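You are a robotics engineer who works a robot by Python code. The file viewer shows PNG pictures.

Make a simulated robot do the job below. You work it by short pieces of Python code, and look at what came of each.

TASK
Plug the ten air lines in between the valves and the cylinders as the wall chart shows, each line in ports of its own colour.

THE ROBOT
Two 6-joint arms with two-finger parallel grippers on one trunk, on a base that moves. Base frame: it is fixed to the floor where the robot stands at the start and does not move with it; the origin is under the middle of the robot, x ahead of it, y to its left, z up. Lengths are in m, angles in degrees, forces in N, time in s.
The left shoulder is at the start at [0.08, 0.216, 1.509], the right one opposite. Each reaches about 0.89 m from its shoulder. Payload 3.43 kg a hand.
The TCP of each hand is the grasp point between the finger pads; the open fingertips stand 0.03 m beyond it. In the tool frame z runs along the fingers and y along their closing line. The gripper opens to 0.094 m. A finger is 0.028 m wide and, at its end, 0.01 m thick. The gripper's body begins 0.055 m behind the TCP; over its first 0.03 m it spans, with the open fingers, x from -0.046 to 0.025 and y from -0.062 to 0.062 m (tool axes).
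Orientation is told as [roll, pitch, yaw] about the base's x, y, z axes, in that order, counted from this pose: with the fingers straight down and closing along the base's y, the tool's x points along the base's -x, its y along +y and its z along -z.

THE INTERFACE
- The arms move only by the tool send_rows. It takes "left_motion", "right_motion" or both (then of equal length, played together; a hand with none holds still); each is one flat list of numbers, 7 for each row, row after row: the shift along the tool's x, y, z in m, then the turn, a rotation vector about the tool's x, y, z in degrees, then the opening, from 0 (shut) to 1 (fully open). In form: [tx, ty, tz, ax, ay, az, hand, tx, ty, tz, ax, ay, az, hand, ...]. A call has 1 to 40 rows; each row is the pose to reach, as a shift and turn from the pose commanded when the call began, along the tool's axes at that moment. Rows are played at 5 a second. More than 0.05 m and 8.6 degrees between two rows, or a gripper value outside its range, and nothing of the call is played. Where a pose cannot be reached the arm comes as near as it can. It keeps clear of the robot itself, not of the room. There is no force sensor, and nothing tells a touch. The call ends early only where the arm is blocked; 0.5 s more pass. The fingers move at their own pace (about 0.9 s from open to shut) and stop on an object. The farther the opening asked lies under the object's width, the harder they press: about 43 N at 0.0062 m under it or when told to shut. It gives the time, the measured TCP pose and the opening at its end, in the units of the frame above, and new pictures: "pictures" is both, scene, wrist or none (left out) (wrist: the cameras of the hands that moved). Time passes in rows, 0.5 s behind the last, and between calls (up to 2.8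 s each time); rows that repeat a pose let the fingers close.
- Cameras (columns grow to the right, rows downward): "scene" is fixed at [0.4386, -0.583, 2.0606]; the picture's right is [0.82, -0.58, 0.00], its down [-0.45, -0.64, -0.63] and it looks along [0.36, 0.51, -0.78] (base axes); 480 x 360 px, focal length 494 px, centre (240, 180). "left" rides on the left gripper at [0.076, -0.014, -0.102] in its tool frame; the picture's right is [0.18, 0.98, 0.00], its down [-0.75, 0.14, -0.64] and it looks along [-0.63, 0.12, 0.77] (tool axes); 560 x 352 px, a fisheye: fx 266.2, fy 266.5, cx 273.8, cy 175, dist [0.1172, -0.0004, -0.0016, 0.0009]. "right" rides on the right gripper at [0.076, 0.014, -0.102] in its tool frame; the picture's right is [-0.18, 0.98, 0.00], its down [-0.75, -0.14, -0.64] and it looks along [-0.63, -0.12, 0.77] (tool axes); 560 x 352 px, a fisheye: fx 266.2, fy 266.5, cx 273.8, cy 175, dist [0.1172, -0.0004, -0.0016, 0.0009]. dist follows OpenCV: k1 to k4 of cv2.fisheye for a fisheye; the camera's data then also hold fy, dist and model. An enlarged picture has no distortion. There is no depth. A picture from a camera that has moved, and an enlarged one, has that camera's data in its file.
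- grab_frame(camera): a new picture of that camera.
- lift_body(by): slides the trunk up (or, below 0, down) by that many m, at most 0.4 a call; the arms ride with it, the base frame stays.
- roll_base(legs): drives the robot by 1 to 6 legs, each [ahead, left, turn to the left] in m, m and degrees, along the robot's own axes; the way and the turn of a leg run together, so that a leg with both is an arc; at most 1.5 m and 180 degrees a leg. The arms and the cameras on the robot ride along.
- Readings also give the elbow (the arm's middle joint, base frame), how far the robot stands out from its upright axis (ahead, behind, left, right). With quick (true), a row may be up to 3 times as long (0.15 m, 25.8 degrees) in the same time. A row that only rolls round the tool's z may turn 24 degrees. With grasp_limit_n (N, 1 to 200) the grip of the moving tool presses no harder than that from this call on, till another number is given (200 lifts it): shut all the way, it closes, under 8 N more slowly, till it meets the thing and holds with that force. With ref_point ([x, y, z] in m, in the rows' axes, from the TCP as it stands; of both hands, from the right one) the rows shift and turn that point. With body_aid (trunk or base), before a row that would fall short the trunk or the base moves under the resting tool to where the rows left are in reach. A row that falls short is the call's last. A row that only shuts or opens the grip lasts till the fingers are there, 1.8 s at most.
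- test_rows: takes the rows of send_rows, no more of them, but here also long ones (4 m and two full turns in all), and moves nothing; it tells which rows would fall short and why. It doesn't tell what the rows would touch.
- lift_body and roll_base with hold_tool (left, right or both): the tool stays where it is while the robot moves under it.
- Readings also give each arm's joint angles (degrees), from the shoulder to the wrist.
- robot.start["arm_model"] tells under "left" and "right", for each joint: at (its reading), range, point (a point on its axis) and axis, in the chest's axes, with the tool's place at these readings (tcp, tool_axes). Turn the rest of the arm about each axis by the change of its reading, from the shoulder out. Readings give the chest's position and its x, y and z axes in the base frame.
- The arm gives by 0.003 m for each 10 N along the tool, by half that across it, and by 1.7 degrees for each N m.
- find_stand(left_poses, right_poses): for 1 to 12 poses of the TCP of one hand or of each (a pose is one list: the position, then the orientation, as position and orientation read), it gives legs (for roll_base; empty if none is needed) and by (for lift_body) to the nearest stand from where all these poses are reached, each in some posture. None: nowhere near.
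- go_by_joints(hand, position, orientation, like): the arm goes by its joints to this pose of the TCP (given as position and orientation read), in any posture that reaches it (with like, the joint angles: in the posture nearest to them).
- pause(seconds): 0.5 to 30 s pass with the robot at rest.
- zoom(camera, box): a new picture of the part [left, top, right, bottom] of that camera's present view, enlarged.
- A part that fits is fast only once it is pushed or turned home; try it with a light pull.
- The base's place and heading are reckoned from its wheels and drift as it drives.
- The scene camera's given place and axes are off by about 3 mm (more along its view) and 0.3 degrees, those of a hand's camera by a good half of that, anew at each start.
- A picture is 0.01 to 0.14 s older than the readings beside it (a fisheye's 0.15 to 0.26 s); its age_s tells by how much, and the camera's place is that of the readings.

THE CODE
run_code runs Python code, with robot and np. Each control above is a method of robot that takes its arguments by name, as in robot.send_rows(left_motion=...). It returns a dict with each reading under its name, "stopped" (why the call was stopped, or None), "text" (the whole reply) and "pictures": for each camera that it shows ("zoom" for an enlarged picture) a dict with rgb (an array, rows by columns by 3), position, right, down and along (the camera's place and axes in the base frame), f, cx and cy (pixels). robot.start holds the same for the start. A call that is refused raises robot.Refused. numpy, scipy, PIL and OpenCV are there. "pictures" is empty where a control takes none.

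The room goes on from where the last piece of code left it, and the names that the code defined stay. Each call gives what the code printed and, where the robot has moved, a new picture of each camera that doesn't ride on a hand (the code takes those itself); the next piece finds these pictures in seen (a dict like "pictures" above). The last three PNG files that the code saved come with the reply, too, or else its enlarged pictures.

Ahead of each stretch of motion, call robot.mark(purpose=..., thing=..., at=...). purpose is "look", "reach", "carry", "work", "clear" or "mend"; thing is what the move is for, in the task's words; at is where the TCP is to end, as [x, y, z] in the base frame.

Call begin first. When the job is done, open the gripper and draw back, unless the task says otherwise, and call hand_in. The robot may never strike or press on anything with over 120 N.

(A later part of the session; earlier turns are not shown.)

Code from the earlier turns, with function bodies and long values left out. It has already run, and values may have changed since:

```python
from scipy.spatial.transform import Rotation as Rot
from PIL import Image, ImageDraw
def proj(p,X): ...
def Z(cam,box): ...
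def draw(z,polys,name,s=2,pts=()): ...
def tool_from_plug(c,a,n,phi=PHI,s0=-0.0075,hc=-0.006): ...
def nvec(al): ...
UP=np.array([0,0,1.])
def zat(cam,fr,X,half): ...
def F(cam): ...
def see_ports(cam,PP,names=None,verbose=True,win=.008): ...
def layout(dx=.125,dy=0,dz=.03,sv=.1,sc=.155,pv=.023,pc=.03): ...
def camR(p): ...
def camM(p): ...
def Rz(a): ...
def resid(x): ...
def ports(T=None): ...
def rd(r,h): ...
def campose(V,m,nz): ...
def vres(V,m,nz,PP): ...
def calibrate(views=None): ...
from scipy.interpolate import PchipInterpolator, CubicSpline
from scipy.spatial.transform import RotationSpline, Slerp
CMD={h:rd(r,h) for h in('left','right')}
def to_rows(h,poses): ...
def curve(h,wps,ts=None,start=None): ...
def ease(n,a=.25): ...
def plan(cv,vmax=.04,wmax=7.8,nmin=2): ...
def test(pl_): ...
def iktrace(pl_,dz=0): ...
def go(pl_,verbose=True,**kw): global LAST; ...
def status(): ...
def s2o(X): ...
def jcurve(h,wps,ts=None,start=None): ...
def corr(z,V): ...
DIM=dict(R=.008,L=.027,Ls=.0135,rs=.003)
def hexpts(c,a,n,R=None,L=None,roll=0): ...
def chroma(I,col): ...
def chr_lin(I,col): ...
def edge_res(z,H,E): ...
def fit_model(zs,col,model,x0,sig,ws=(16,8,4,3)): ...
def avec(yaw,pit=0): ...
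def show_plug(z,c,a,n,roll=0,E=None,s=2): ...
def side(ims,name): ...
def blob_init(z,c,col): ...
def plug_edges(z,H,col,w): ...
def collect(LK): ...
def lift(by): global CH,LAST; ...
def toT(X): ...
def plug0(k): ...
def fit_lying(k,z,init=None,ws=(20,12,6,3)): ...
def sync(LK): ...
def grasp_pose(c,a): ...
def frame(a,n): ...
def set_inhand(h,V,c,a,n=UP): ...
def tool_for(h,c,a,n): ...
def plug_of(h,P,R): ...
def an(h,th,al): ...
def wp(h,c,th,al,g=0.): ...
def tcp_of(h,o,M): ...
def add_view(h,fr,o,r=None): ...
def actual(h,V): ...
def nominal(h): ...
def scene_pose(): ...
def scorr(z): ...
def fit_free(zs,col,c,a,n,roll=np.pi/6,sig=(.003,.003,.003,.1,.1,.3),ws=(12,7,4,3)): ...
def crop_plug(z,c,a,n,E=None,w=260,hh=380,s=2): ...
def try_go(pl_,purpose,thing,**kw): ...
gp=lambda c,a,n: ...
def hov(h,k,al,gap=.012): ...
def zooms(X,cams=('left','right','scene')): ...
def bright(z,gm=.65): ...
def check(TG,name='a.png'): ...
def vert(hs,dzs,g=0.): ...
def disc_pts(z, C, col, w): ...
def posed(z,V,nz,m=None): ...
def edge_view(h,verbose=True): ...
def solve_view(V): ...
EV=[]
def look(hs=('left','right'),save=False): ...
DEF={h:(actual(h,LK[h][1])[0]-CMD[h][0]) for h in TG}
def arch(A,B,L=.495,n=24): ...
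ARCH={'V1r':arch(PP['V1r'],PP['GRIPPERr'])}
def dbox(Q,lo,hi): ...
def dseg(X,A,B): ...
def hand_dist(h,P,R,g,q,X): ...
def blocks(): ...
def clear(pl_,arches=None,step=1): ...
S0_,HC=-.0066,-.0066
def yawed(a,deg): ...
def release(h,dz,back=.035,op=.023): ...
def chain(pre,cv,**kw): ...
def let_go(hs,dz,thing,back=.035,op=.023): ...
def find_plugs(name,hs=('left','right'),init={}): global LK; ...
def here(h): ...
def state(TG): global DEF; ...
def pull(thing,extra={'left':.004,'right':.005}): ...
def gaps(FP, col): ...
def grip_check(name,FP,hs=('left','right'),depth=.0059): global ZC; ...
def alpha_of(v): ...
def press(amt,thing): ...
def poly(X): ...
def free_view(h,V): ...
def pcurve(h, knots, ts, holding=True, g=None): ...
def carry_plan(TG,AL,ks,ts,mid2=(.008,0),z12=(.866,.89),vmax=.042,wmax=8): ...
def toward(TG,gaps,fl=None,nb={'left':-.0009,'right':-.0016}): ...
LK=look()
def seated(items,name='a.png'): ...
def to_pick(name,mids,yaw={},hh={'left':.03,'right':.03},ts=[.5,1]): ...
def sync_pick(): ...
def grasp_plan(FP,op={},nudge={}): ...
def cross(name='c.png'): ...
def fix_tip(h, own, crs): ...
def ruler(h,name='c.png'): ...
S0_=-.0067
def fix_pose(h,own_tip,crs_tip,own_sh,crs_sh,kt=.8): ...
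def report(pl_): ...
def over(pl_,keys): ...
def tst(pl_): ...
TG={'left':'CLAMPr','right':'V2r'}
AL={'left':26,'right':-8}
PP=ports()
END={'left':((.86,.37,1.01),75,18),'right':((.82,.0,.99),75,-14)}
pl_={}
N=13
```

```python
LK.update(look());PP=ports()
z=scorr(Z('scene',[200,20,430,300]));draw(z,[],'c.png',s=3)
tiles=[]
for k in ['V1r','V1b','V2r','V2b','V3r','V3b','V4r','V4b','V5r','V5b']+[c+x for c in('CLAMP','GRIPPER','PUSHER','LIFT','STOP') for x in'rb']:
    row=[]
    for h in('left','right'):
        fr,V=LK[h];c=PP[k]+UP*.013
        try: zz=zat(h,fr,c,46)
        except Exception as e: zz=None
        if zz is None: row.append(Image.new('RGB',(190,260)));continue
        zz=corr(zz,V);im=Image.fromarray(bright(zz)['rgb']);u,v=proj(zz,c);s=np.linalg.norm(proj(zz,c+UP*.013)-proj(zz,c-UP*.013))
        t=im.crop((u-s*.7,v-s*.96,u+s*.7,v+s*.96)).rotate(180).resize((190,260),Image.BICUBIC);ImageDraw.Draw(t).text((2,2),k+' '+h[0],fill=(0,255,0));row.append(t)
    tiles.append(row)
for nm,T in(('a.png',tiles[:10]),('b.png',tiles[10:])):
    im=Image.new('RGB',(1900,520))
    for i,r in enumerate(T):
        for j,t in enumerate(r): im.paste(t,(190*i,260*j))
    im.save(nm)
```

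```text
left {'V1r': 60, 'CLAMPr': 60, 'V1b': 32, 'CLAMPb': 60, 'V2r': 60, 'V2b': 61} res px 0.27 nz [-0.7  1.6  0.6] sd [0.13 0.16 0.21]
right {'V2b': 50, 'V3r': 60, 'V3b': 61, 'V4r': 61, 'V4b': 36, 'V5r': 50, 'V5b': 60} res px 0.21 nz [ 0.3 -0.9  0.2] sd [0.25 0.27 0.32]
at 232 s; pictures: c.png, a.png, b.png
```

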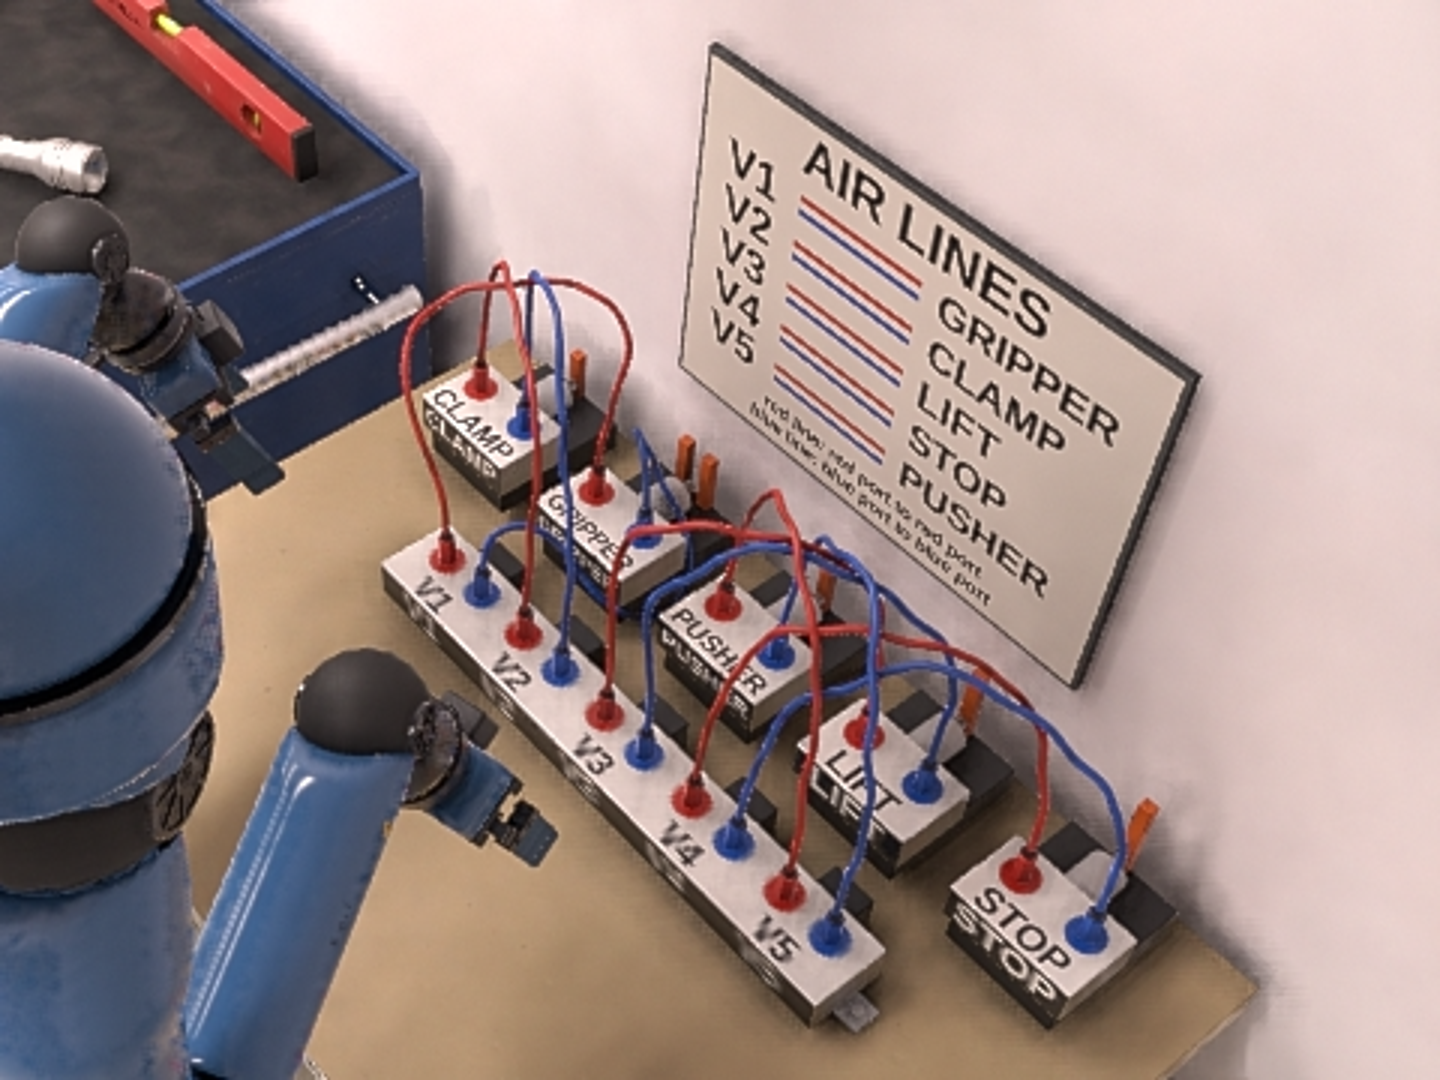

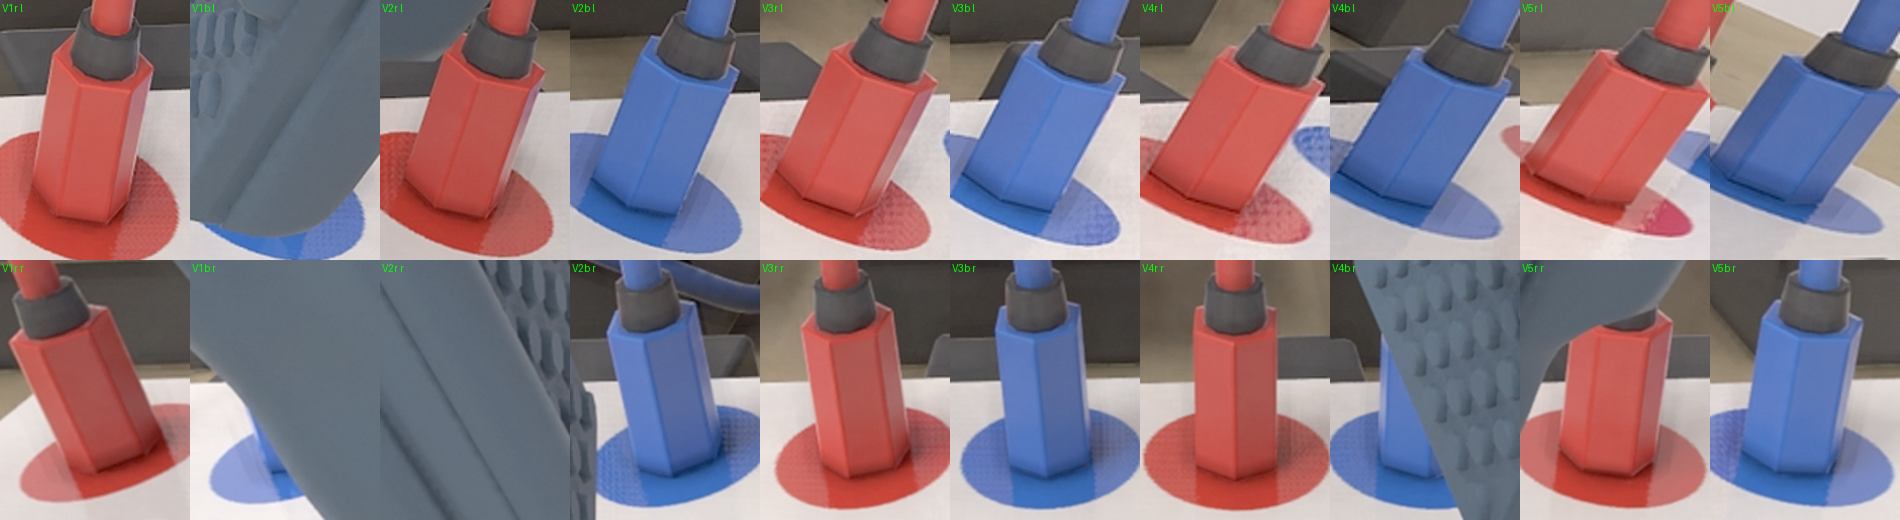

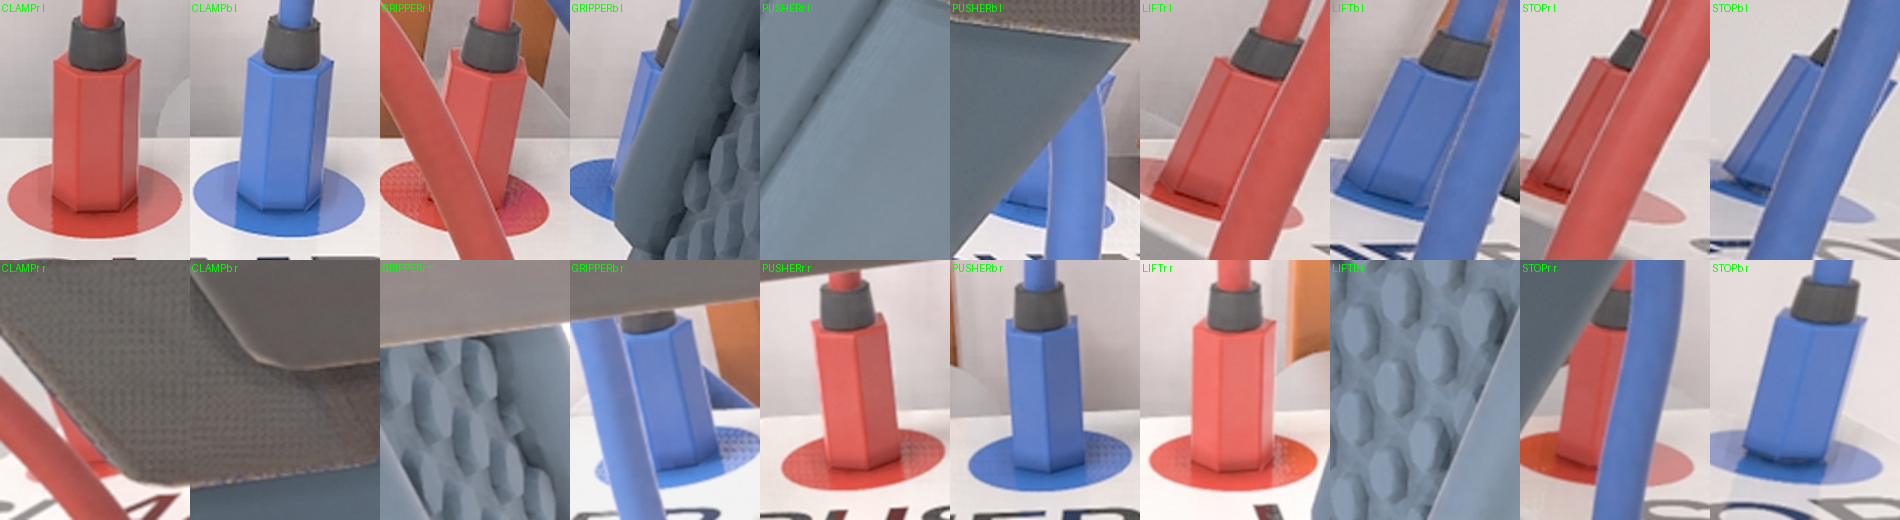

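```python
ims=[]
for h,k in(('right','STOPb'),('left','STOPb'),('right','V5b'),('right','PUSHERb'),('right','STOPr')):
    fr,V=LK[h];c=PP[k]+UP*.013;zz=corr(zat(h,fr,c,40),V);z2=bright(zz)
    im=Image.fromarray(z2['rgb']);u,v=proj(zz,c);s=np.linalg.norm(proj(zz,c+UP*.013)-proj(zz,c-UP*.013))
    box=(u-s*.7,v-s*.96,u+s*.7,v+s*.96);t=im.crop(box).rotate(180).resize((380,520),Image.BICUBIC)
    o=show_plug(z2,c,-UP,nvec(-22),np.pi/6,s=4).crop([b*4 for b in box]).rotate(180).resize((380,520),Image.BICUBIC)
    col=Image.new('RGB',(380,1040));col.paste(t,(0,0));col.paste(o,(0,520));ims.append(col)
side(ims,'b.png')
seated([('right','STOPb'),('right','V5b'),('right','PUSHERb'),('right','PUSHERr'),('right','LIFTr')])
```

```text
right STOPb shoulder gap mm -3.56 res 0.05 28
right V5b shoulder gap mm 0.55 res 0.08 16
right PUSHERb shoulder gap mm -4.07 res 0.08 36
right PUSHERr shoulder gap mm -3.99 res 0.13 39
right LIFTr shoulder gap mm -0.67 res 0.06 31
at 232 s; pictures: b.png, a.png
```

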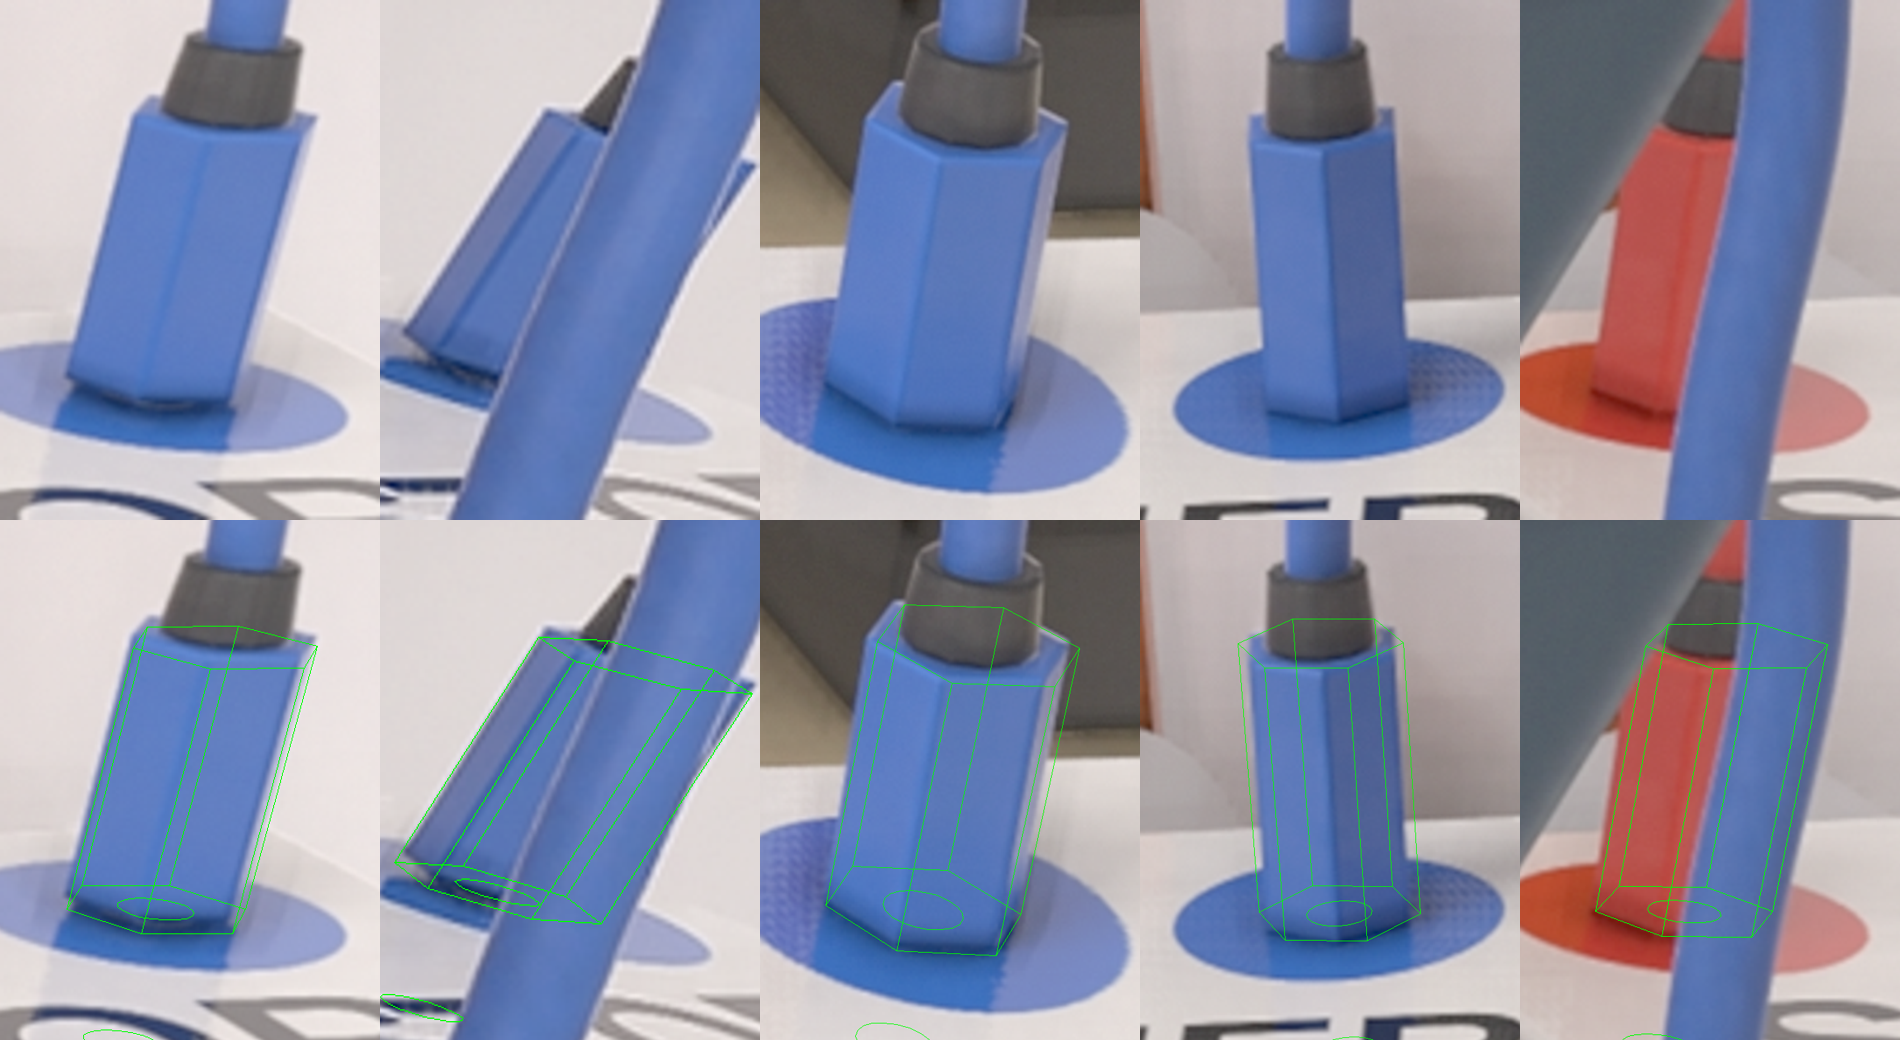

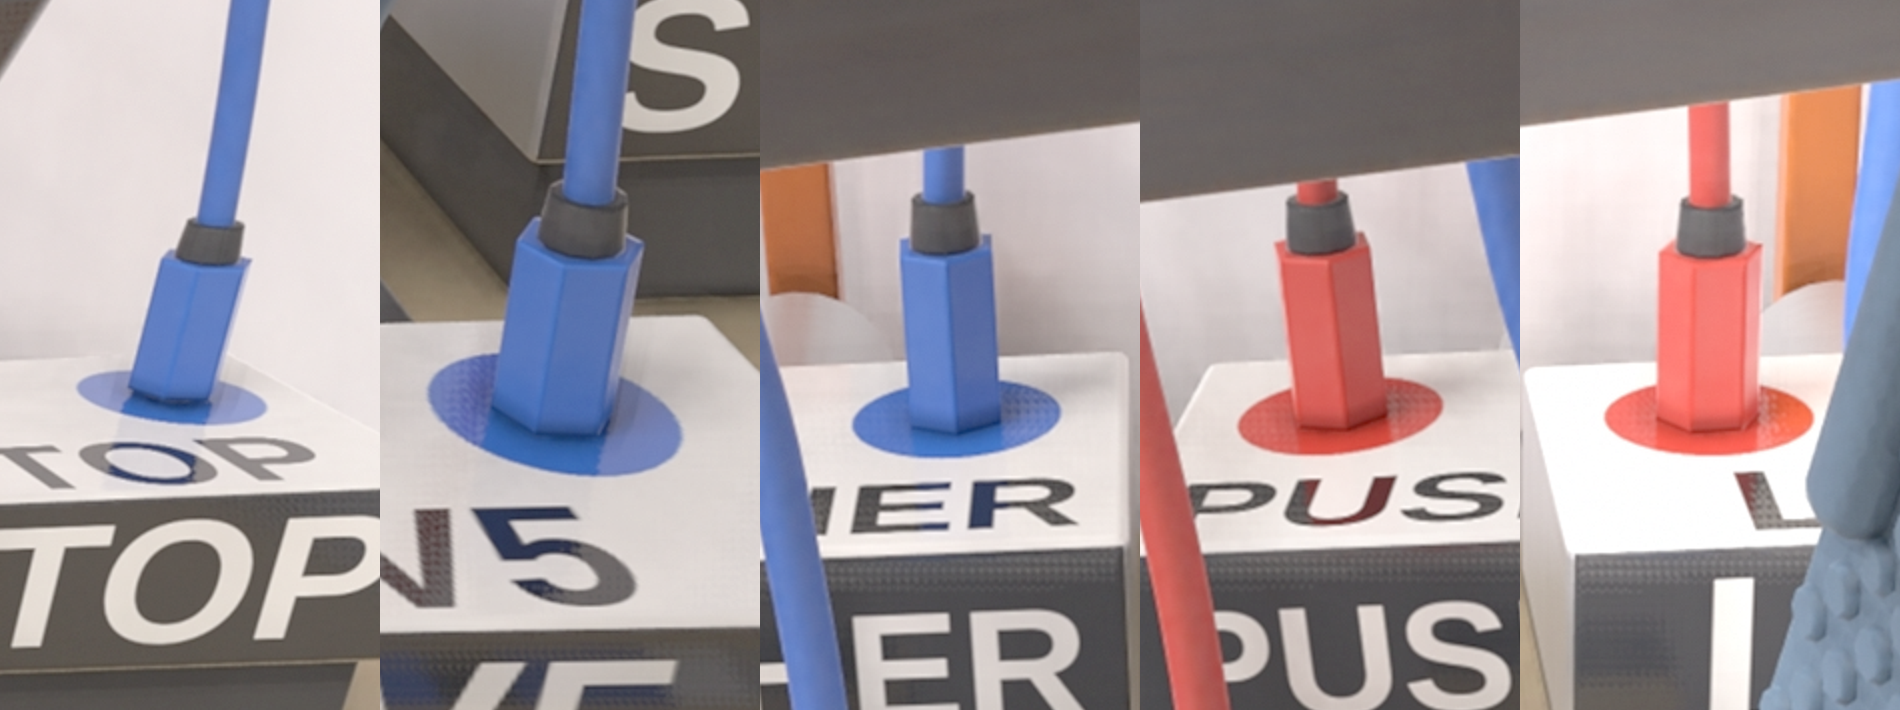

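```python
import os
for i,V in enumerate(EV):
    h=V['h'];P,R=actual(h,V);c=P+R@np.array([-.0052,0,.0302])
    for k in PP:
        if k[0]!='V' and np.linalg.norm((c-PP[k])[:2])<.006 and c[2]-PP[k][2]<.04: print(i,h,k,'nominal plug centre above port mm %.2f'%((c[2]-PP[k][2])*1e3),list(V['E'].keys()))
```

```text
1 right GRIPPERr nominal plug centre above port mm 12.88 ['V1r', 'CLAMPr', 'CLAMPb', 'GRIPPERb']
3 right GRIPPERr nominal plug centre above port mm 12.80 ['V1r', 'CLAMPr', 'CLAMPb', 'GRIPPERb']
5 right GRIPPERr nominal plug centre above port mm 12.84 ['V1r', 'CLAMPr', 'CLAMPb', 'GRIPPERb']
11 right GRIPPERb nominal plug centre above port mm 33.06 ['V1r', 'CLAMPr', 'CLAMPb', 'GRIPPERr', 'GRIPPERb', 'PUSHERr']
13 right GRIPPERb nominal plug centre above port mm 23.34 ['V1r', 'CLAMPr', 'V1b', 'CLAMPb', 'GRIPPERr', 'GRIPPERb', 'PUSHERr']
15 right GRIPPERb nominal plug centre above port mm 12.70 ['V1r', 'CLAMPr', 'V1b', 'CLAMPb', 'GRIPPERr', 'PUSHERr']
17 right GRIPPERb nominal plug centre above port mm 11.92 ['V1r', 'CLAMPr', 'V1b', 'CLAMPb', 'GRIPPERr', 'PUSHERr']
27 right LIFTr nominal plug centre above port mm 34.66 ['V2r', 'GRIPPERr', 'V2b', 'GRIPPERb', 'V3r', 'PUSHERr', 'PUSHERb', 'LIFTr', 'LIFTb', 'STOPr']
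29 right LIFTr nominal plug centre above port mm 23.42 ['GRIPPERr', 'V2b', 'GRIPPERb', 'V3r', 'PUSHERr', 'V3b', 'PUSHERb', 'LIFTr', 'LIFTb', 'STOPr']
31 right LIFTr nominal plug centre above port mm 12.18 ['GRIPPERr', 'V2b', 'GRIPPERb', 'V3r', 'PUSHERr', 'V3b', 'PUSHERb', 'LIFTb', 'STOPr']
33 right LIFTr nominal plug centre above port mm 12.09 ['GRIPPERr', 'GRIPPERb', 'V3r', 'PUSHERr', 'V3b', 'PUSHERb', 'LIFTb', 'STOPr']
41 right LIFTb nominal plug centre above port mm 35.40 ['GRIPPERb', 'V3r', 'PUSHERr', 'V3b', 'PUSHERb', 'LIFTr', 'LIFTb', 'STOPr', 'STOPb']
43 right LIFTb nominal plug centre above port mm 24.67 ['GRIPPERb', 'V3r', 'PUSHERr', 'V3b', 'PUSHERb', 'V4r', 'LIFTr', 'LIFTb', 'STOPr', 'STOPb']
45 right LIFTb nominal plug centre above port mm 12.91 ['GRIPPERb', 'V3r', 'PUSHERr', 'V3b', 'PUSHERb', 'V4r', 'LIFTr', 'STOPr']
47 right LIFTb nominal plug centre above port mm 12.99 ['GRIPPERb', 'V3r', 'PUSHERr', 'V3b', 'PUSHERb', 'V4r', 'LIFTr', 'LIFTb', 'STOPr']
55 right STOPr nominal plug centre above port mm 33.88 ['PUSHERr', 'PUSHERb', 'LIFTr', 'LIFTb', 'STOPr', 'STOPb']
57 right STOPr nominal plug centre above port mm 25.34 ['PUSHERr', 'PUSHERb', 'LIFTr', 'LIFTb', 'STOPr', 'STOPb']
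59 right STOPr nominal plug centre above port mm 13.61 ['PUSHERr', 'PUSHERb', 'LIFTr', 'LIFTb', 'STOPb']
61 right STOPr nominal plug centre above port mm 13.72 ['PUSHERr', 'PUSHERb', 'LIFTr', 'LIFTb', 'STOPb']
67 right STOPb nominal plug centre above port mm 35.32 ['PUSHERb', 'LIFTr', 'LIFTb', 'STOPr', 'STOPb']
69 right STOPb nominal plug centre above port mm 27.58 ['PUSHERb', 'LIFTr', 'LIFTb', 'STOPr', 'STOPb']
71 right STOPb nominal plug centre above port mm 16.71 ['LIFTr', 'LIFTb', 'STOPr', 'STOPb']
73 right STOPb nominal plug centre above port mm 16.77 ['LIFTr', 'LIFTb', 'STOPr', 'STOPb']
78 left PUSHERb nominal plug centre above port mm 35.70 ['PUSHERr', 'PUSHERb', 'V4r', 'LIFTr', 'V4b', 'LIFTb', 'V5r', 'STOPr', 'V5b']
80 left PUSHERb nominal plug centre above port mm 24.01 ['PUSHERr', 'PUSHERb', 'V4r', 'LIFTr', 'V4b', 'V5r', 'STOPr', 'V5b']
82 left PUSHERb nominal plug centre above port mm 13.38 ['PUSHERr', 'V4r', 'LIFTr', 'V4b', 'V5r', 'STOPr', 'V5b']
84 left PUSHERb nominal plug centre above port mm 13.26 ['PUSHERr', 'V4r', 'LIFTr', 'V4b', 'V5r', 'STOPr', 'V5b']
92 left PUSHERr nominal plug centre above port mm 34.38 ['GRIPPERb', 'PUSHERr', 'PUSHERb', 'V4r', 'LIFTr', 'V4b', 'LIFTb', 'V5r']
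94 left PUSHERr nominal plug centre above port mm 24.03 ['GRIPPERb', 'PUSHERr', 'PUSHERb', 'V4r', 'LIFTr', 'V4b', 'LIFTb', 'V5r', 'STOPr']
96 left PUSHERr nominal plug centre above port mm 22.95 ['GRIPPERb', 'PUSHERr', 'PUSHERb', 'V4r', 'LIFTr', 'V4b', 'LIFTb', 'V5r']
98 left PUSHERr nominal plug centre above port mm 12.49 ['GRIPPERb', 'V3b', 'PUSHERb', 'V4r', 'LIFTr', 'V4b', 'LIFTb', 'V5r', 'STOPr']
100 left PUSHERr nominal plug centre above port mm 12.48 ['GRIPPERb', 'V3b', 'PUSHERb', 'V4r', 'LIFTr', 'V4b', 'LIFTb', 'V5r', 'STOPr']
110 left CLAMPb nominal plug centre above port mm 33.96 ['CLAMPr', 'CLAMPb', 'GRIPPERr', 'GRIPPERb', 'PUSHERr', 'PUSHERb']
112 left CLAMPb nominal plug centre above port mm 23.33 ['CLAMPr', 'CLAMPb', 'V2r', 'GRIPPERr', 'GRIPPERb', 'PUSHERr', 'PUSHERb']
114 left CLAMPb nominal plug centre above port mm 12.57 ['CLAMPr', 'V1b', 'GRIPPERr', 'GRIPPERb', 'PUSHERr', 'PUSHERb']
116 left CLAMPb nominal plug centre above port mm 12.64 ['CLAMPr', 'V1b', 'CLAMPb', 'GRIPPERr', 'GRIPPERb', 'PUSHERr', 'PUSHERb']
124 left CLAMPr nominal plug centre above port mm 34.18 ['CLAMPr', 'CLAMPb', 'GRIPPERr', 'GRIPPERb', 'PUSHERr']
126 left CLAMPr nominal plug centre above port mm 23.16 ['CLAMPr', 'CLAMPb', 'GRIPPERr', 'GRIPPERb', 'PUSHERr']
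128 left CLAMPr nominal plug centre above port mm 12.95 ['CLAMPb', 'GRIPPERr', 'GRIPPERb', 'PUSHERr']
130 left CLAMPr nominal plug centre above port mm 13.03 ['CLAMPb', 'GRIPPERr', 'GRIPPERb', 'PUSHERr']
at 232 s; pictures: none, as the robot has not moved
```

```python
sync({'right':LK['right']}) if False else None
h='right';PP=ports();cS=PP['STOPb']+UP*.014
Pg,Rg=tool_from_plug(cS,*an(h,90,-22),s0=-.0075,hc=HC);back=-Rg[:,2]*.035
f0=pcurve(h,[((.90,-.19,1.0),82,-20),((1.0,-.30,.985),90,-22),(cS+back+UP*.0008,90,-22)],[.42,.74,1],holding=False)
g1=.025/.094
cv=lambda s:(*f0(s)[:2],float(1+(g1-1)*np.clip(s/.4,0,1)))
pl_=plan({h:cv},vmax=.045);print(len(pl_[h]),(pl_[h][-1][0]-(Pg+back))*1e3);clear(pl_);print(tst(pl_))
print(tst({h:pl_[h]+[(Pg+back*.5,Rg,g1),(Pg,Rg,g1),(Pg-UP*.012,Rg,0.)]}))
```

```text
17 [0. 0. 0.]
right limit [24, 23, 22, 22, 22, 24, 27, 31, 35, 36, 38, 41, 44, 48, 51, 54, 54] 
  lines  . . . . . . . . . . . . . . . 23fi 20fi  
  blocks . . . . . . . . . . . . . . . . 30fi 
every row is in reach
every row is in reach
at 232 s; pictures: scene
```

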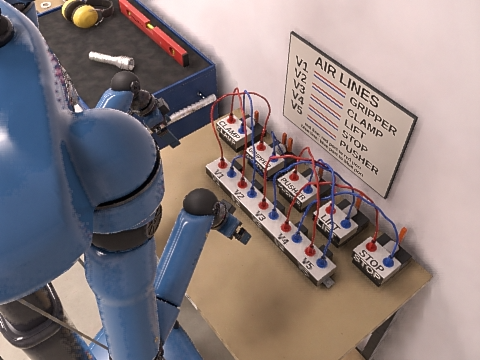

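```python
_=try_go(pl_,'mend','blue air line in STOP, plug about 1 mm proud')
```

```text
left [0.8425 0.3739 1.0339] err mm [-1.2 -0.4 -1.2] deg [ 0.36 -0.41  0.01] open 0.092 [28.5, -11.7, 0.0, 121.9, 16.8, -91.0, -40.3]
right [ 1.0814 -0.2991  0.9688] err mm [-2.   0.1  0.6] deg [-0.02  0.21 -0.04] open 0.0252 [22.8, 21.8, 0.0, 64.5, 32.8, -61.4, -57.4]
chest [0.4366, 0.05, 1.5075] t 235.9
at 236 s; pictures: scene
```

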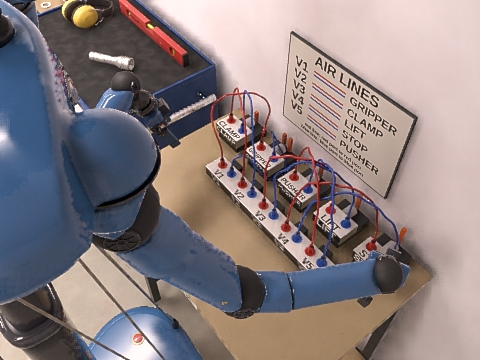

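```python
LK.update(look(('right',)));PP=ports();print('actual-cmd',((actual('right',LK['right'][1])[0]-CMD['right'][0])*1e3).round(1))
def tiles(items,name='b.png'):
    ims=[]
    for h,k in items:
        fr,V=LK[h];c=PP[k]+UP*.013;z0=zat(h,fr,c,46)
        if z0 is None: continue
        zz=corr(z0,V);z2=bright(zz)
        im=Image.fromarray(z2['rgb']);u,v=proj(zz,c);s=np.linalg.norm(proj(zz,c+UP*.013)-proj(zz,c-UP*.013))
        box=(u-s*.7,v-s*.96,u+s*.7,v+s*.96);t=im.resize((im.width*4,im.height*4),Image.BICUBIC).crop([b*4 for b in box]).rotate(180).resize((380,520),Image.BICUBIC)
        o=show_plug(z2,c,-UP,nvec(-22),np.pi/6,s=4).crop([b*4 for b in box]).rotate(180).resize((380,520),Image.BICUBIC);ImageDraw.Draw(t).text((2,2),k,fill=(0,160,0))
        col=Image.new('RGB',(380,1040));col.paste(t,(0,0));col.paste(o,(0,520));ims.append(col)
    side(ims,name)
tiles([('right',k) for k in('STOPb','STOPr','LIFTb','LIFTr')]);seated([('right','STOPb'),('right','STOPr')])
```

```text
right {'PUSHERb': 30, 'LIFTr': 60, 'LIFTb': 59, 'STOPr': 60, 'STOPb': 61} res px 0.16 nz [ 0.2 -1.6  1.1] sd [0.15 0.04 0.12]
actual-cmd [-1.2 -0.8  0.8]
right STOPb shoulder gap mm 1.52 res 0.06 75
right STOPr shoulder gap mm 0.47 res 0.06 35
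at 236 s; pictures: b.png, a.png
```

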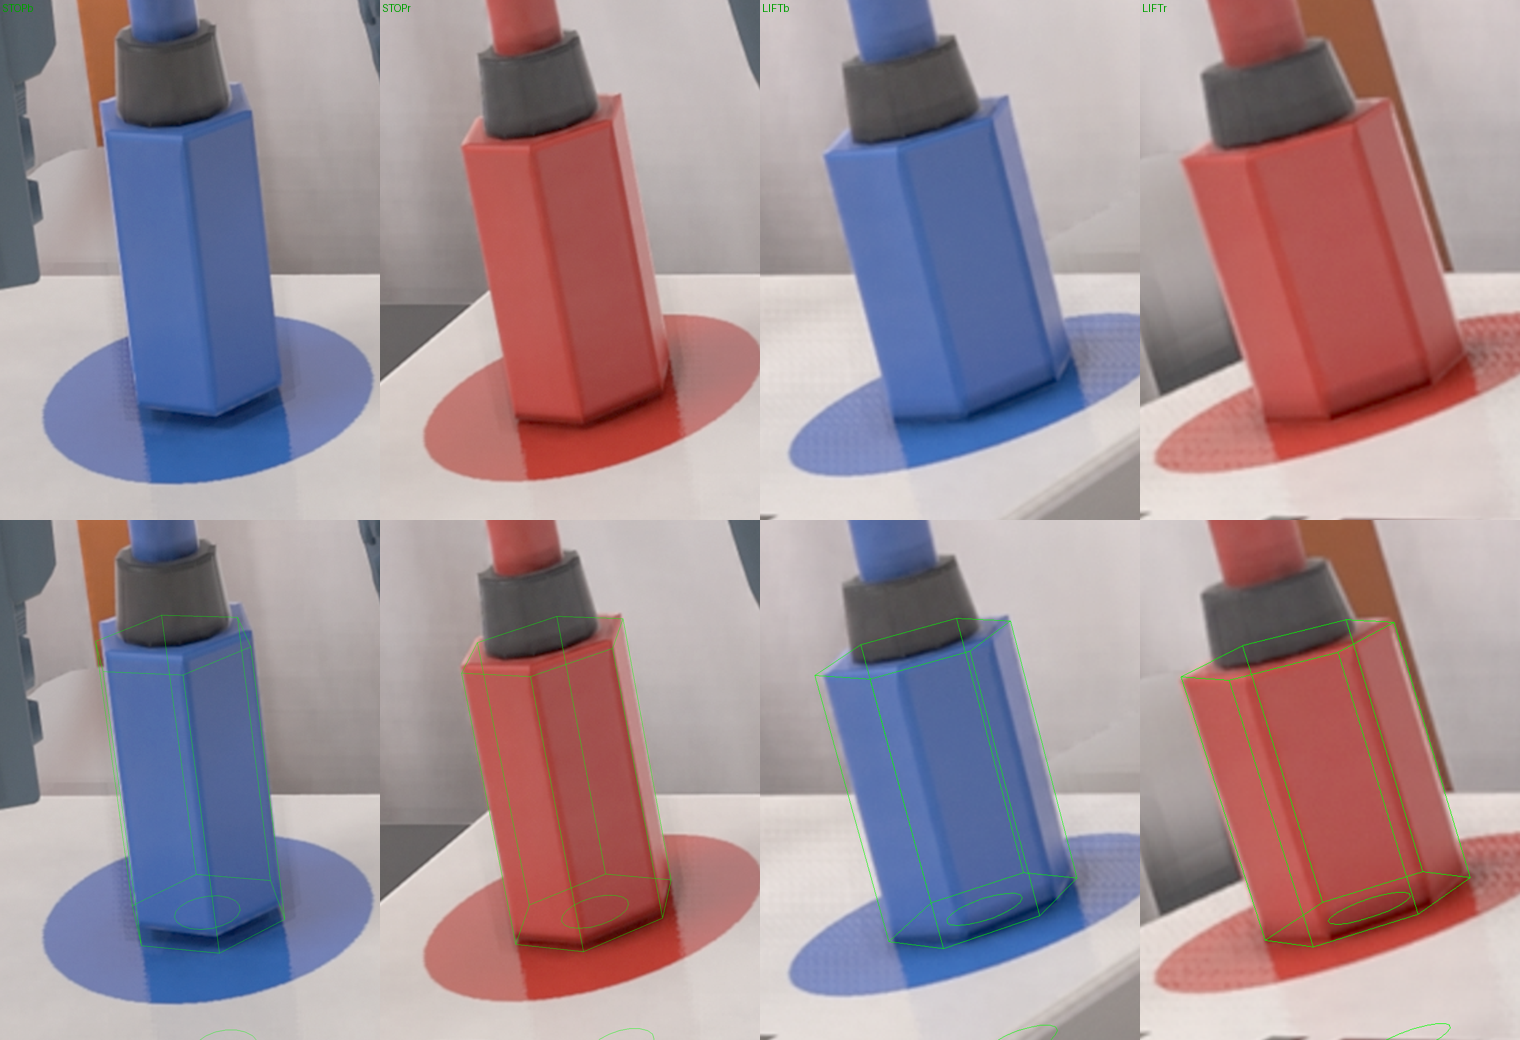

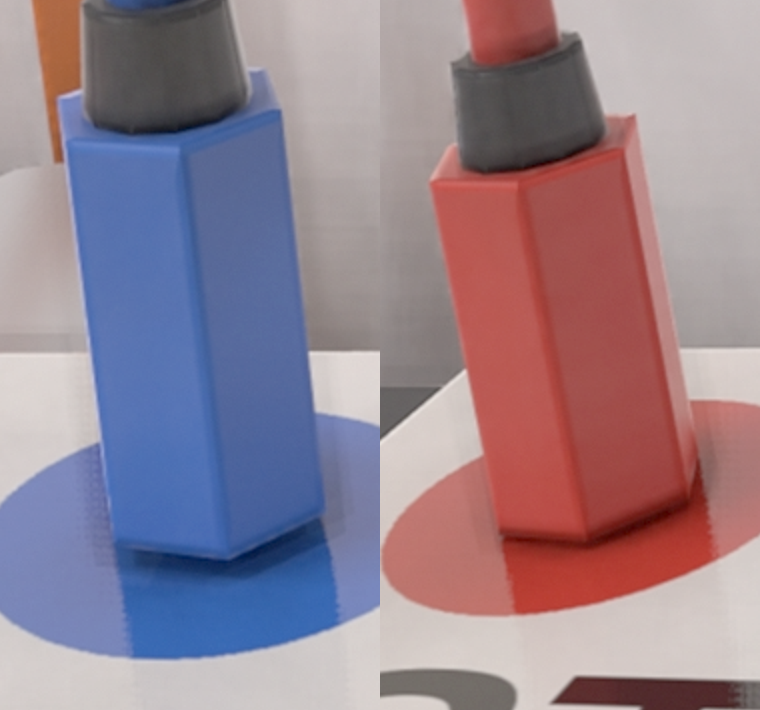

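```python
h='right';sync({h:LK[h]});nn=nvec(-22)
Pg,Rg=tool_from_plug(PP['STOPb']+UP*.0138-nn*.0035,*an(h,90,-22),s0=-.0075,hc=HC);P0_,R0_=CMD[h]
ps=[]
for f,fl in((.15,.5),(.45,.9),(.75,1),(.94,1),(1,1)):
    d=P0_-Pg;along=Rg[:,2]*(d@Rg[:,2]);ps.append((Pg+along*(1-f)+(d-along)*(1-fl),Slerp([0,1],Rot.from_matrix([R0_,Rg]))(fl).as_matrix(),g1))
ps.append((Pg,Rg,0.));pl_={h:ps};clear(pl_)
_=try_go(pl_,'mend','blue air line in STOP, plug about 1.5 mm proud')
```

```text
right limit [55, 56, 52, 48, 47, 47] 
  lines  17fi 13fi 12fi 12fi 12fi 7fi  
  blocks 27fi 19fi 10fi 4fi 3fi 3fi 
left [0.8424 0.374  1.034 ] err mm [-1.3 -0.3 -1.1] deg [ 0.36 -0.41  0.01] open 0.092 [28.5, -11.7, 0.0, 121.9, 16.9, -91.0, -40.3]
right [ 1.1067 -0.2867  0.9423] err mm [-0.2  1.5  1.1] deg [-0.23 -0.22 -0.06] open 0.0133 [20.5, 27.2, 0.0, 50.6, 35.0, -52.8, -61.0]
chest [0.4365, 0.0501, 1.5075] t 237.9
at 238 s; pictures: scene
```

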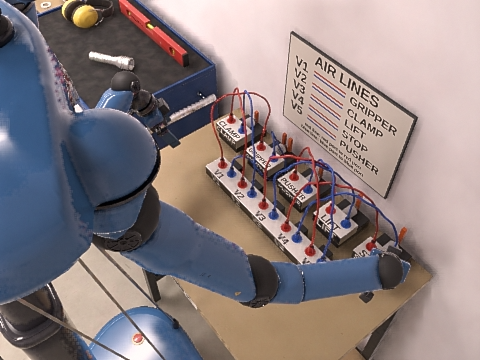

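```python
TG={'right':'STOPb'};LK.update(look(('right',)))
set_inhand('right',LK['right'][1],PP['STOPb']+UP*.0145,-UP,nvec(-22));state(TG)
```

```text
right {'PUSHERb': 21, 'LIFTr': 59, 'LIFTb': 36, 'STOPr': 59, 'STOPb': 14} res px 0.14 nz [ 0.3 -1.   0.6] sd [0.2  0.13 0.12]
right in hand [-1.2  0.1 27.7] axis [0.6423 0.0047 0.7664]
right {'PUSHERb': 21, 'LIFTr': 59, 'LIFTb': 37, 'STOPr': 59, 'STOPb': 15} res px 0.15 nz [ 0.3 -1.   0.6] sd [0.2  0.13 0.12]
right STOPb tip-port mm [ -0.01  -0.01 -12.19]  n 0.01 b -0.01 tilt [ 0. -0.]
give mm {'right': array([0.5, 0.2, 0.4])}
at 238 s; pictures: a.png
```

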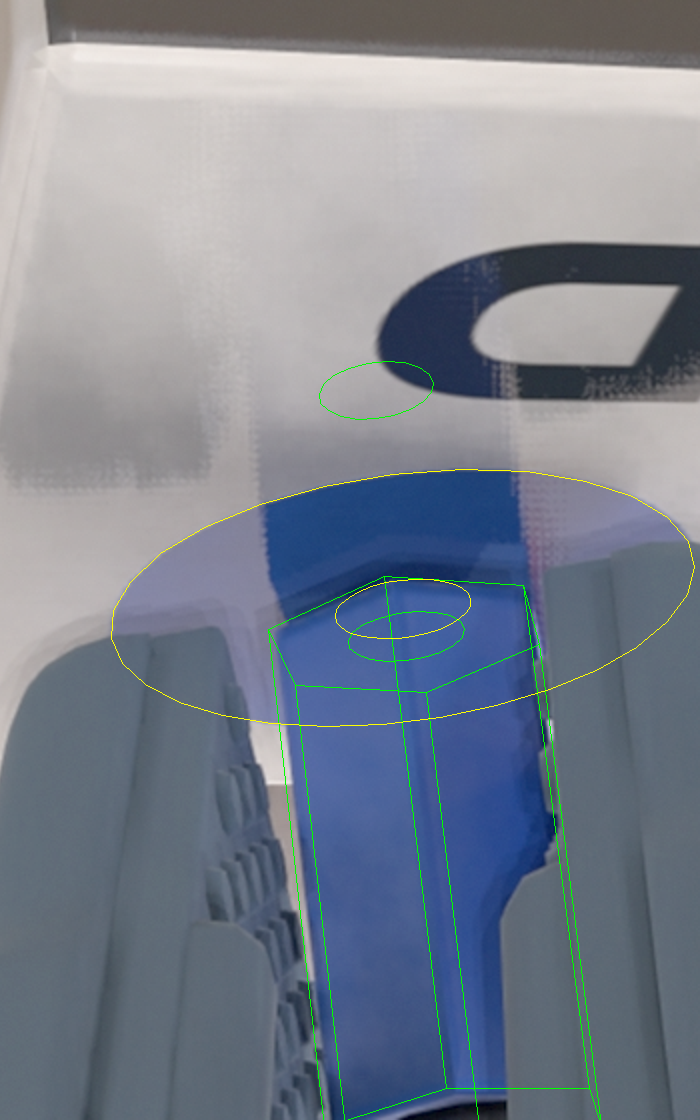

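```python
_=press({'right':.013},'blue air line into STOP')
```

```text
left [0.8387 0.3743 1.0334] err mm [-5.  -0.  -1.7] deg [ 0.13 -0.55 -0.07] open 0.092 [28.5, -11.7, 0.0, 121.8, 16.8, -90.9, -40.4]
right [ 1.1057 -0.2874  0.9401] err mm [-1.5  0.7 11.9] deg [-0.03 -1.01  0.01] open 0.0133 [20.7, 28.1, 0.0, 48.0, 36.7, -51.2, -63.1]
chest [0.4316, 0.0526, 1.507] t 239.2
at 239 s; pictures: scene
```

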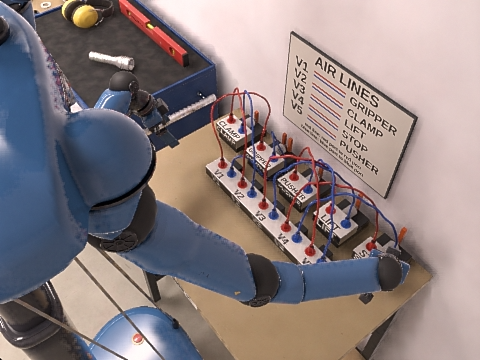

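```python
state(TG)
```

```text
right {'PUSHERb': 21, 'LIFTr': 59, 'LIFTb': 33, 'STOPr': 59, 'STOPb': 12} res px 0.15 nz [ 1.4  0.2 -0.5] sd [0.22 0.14 0.12]
right STOPb tip-port mm [  0.29   0.2  -13.87]  n -0.35 b 0.06 tilt [0.8 0.2]
give mm {'right': array([-0.2,  0.1, 11.5])}
at 239 s; pictures: a.png
```

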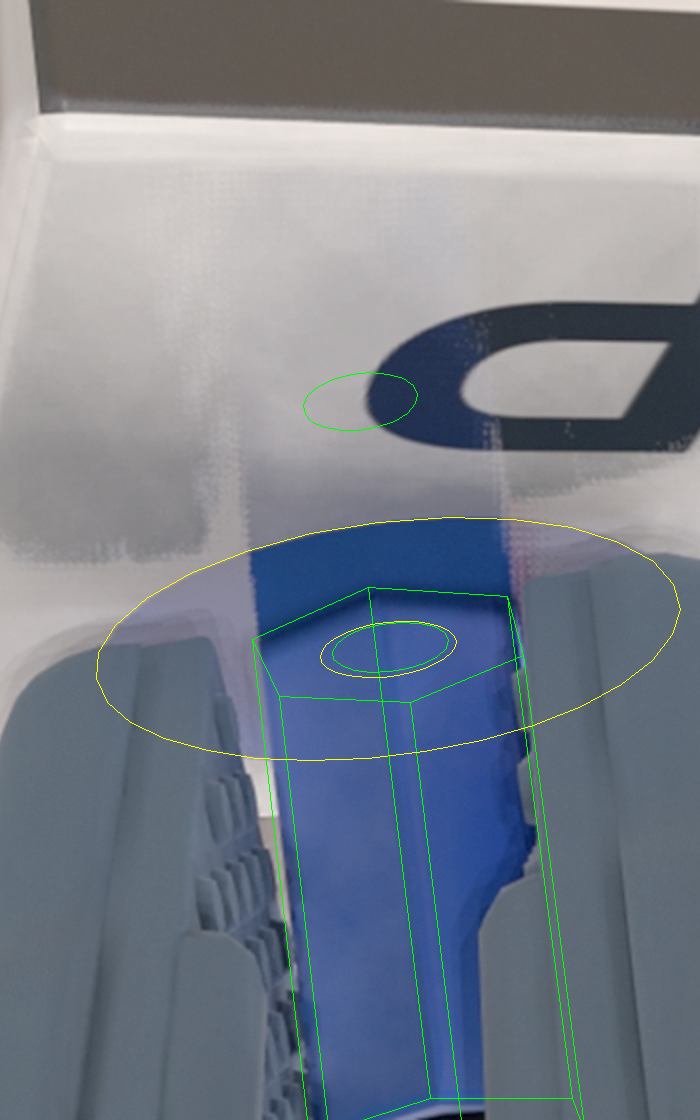

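```python
_=pull('blue air line in STOP',extra={'right':.005})
```

```text
left [0.8437 0.3731 1.0335] err mm [-0.  -1.2 -1.6] deg [ 0.32 -0.19 -0.03] open 0.092 [28.5, -11.7, 0.0, 122.0, 16.8, -91.1, -40.3]
right [ 1.1084 -0.2869  0.9407] err mm [ 1.2  1.2 -4. ] deg [-0.48  0.11 -0.12] open 0.0133 [20.4, 27.1, 0.0, 51.0, 34.4, -53.0, -60.5]
chest [0.4377, 0.0488, 1.5067] t 240.0
at 240 s; pictures: scene
```

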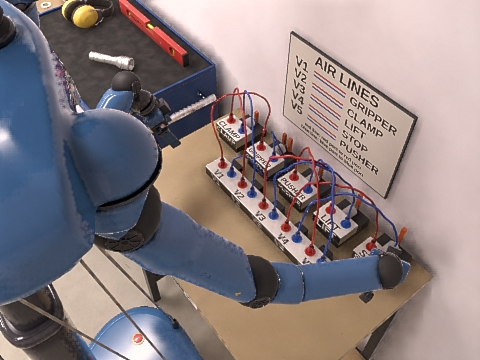

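```python
state(TG)
```

```text
right {'PUSHERb': 21, 'LIFTr': 59, 'LIFTb': 35, 'STOPr': 59, 'STOPb': 12} res px 0.2 nz [0.7 1.4 0. ] sd [0.21 0.14 0.13]
right STOPb tip-port mm [ -0.04   0.03 -13.8 ]  n 0.02 b 0.05 tilt [-0.2  0. ]
give mm {'right': array([ 0.3,  0.1, -4.6])}
at 240 s; pictures: a.png
```

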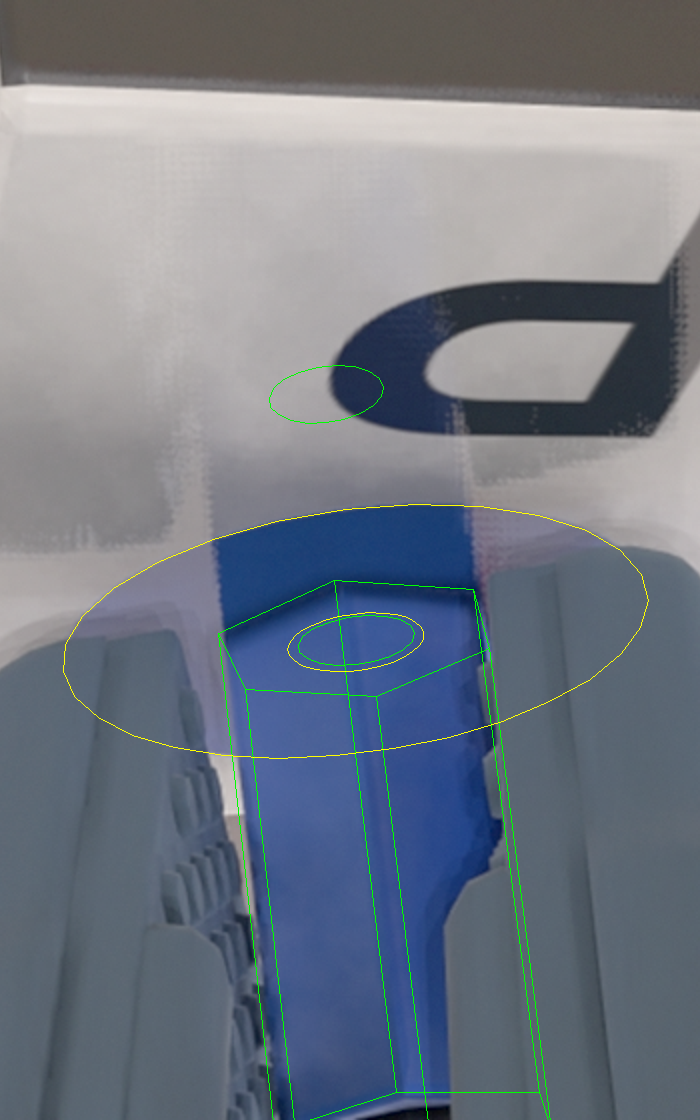

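```python
_=let_go(TG,{h:DEF[h][2] for h in TG},'blue air line in STOP',op=.025)
```

```text
at 242 s; pictures: scene
```

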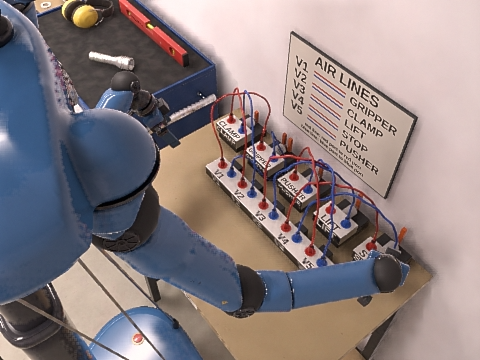

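```python
LK.update(look());PP=ports()
tiles([('right',k) for k in('STOPb','STOPr','LIFTb','LIFTr','PUSHERb')]);seated([('right','STOPb'),('right','STOPr')]);print(DIM)
```

```text
left {'V1r': 60, 'CLAMPr': 60, 'V1b': 35, 'CLAMPb': 60, 'V2r': 60, 'V2b': 61} res px 0.23 nz [-0.8  1.5  0.4] sd [0.12 0.16 0.2 ]
right {'PUSHERb': 35, 'LIFTr': 60, 'LIFTb': 60, 'STOPr': 60, 'STOPb': 61} res px 0.15 nz [-0.6 -0.8 -0.1] sd [0.14 0.04 0.1 ]
right STOPb shoulder gap mm 0.10 res 0.05 74
right STOPr shoulder gap mm 0.75 res 0.08 40
{'R': 0.0075, 'L': 0.026, 'Ls': 0.0137, 'rs': 0.003}
at 242 s; pictures: b.png, a.png
```

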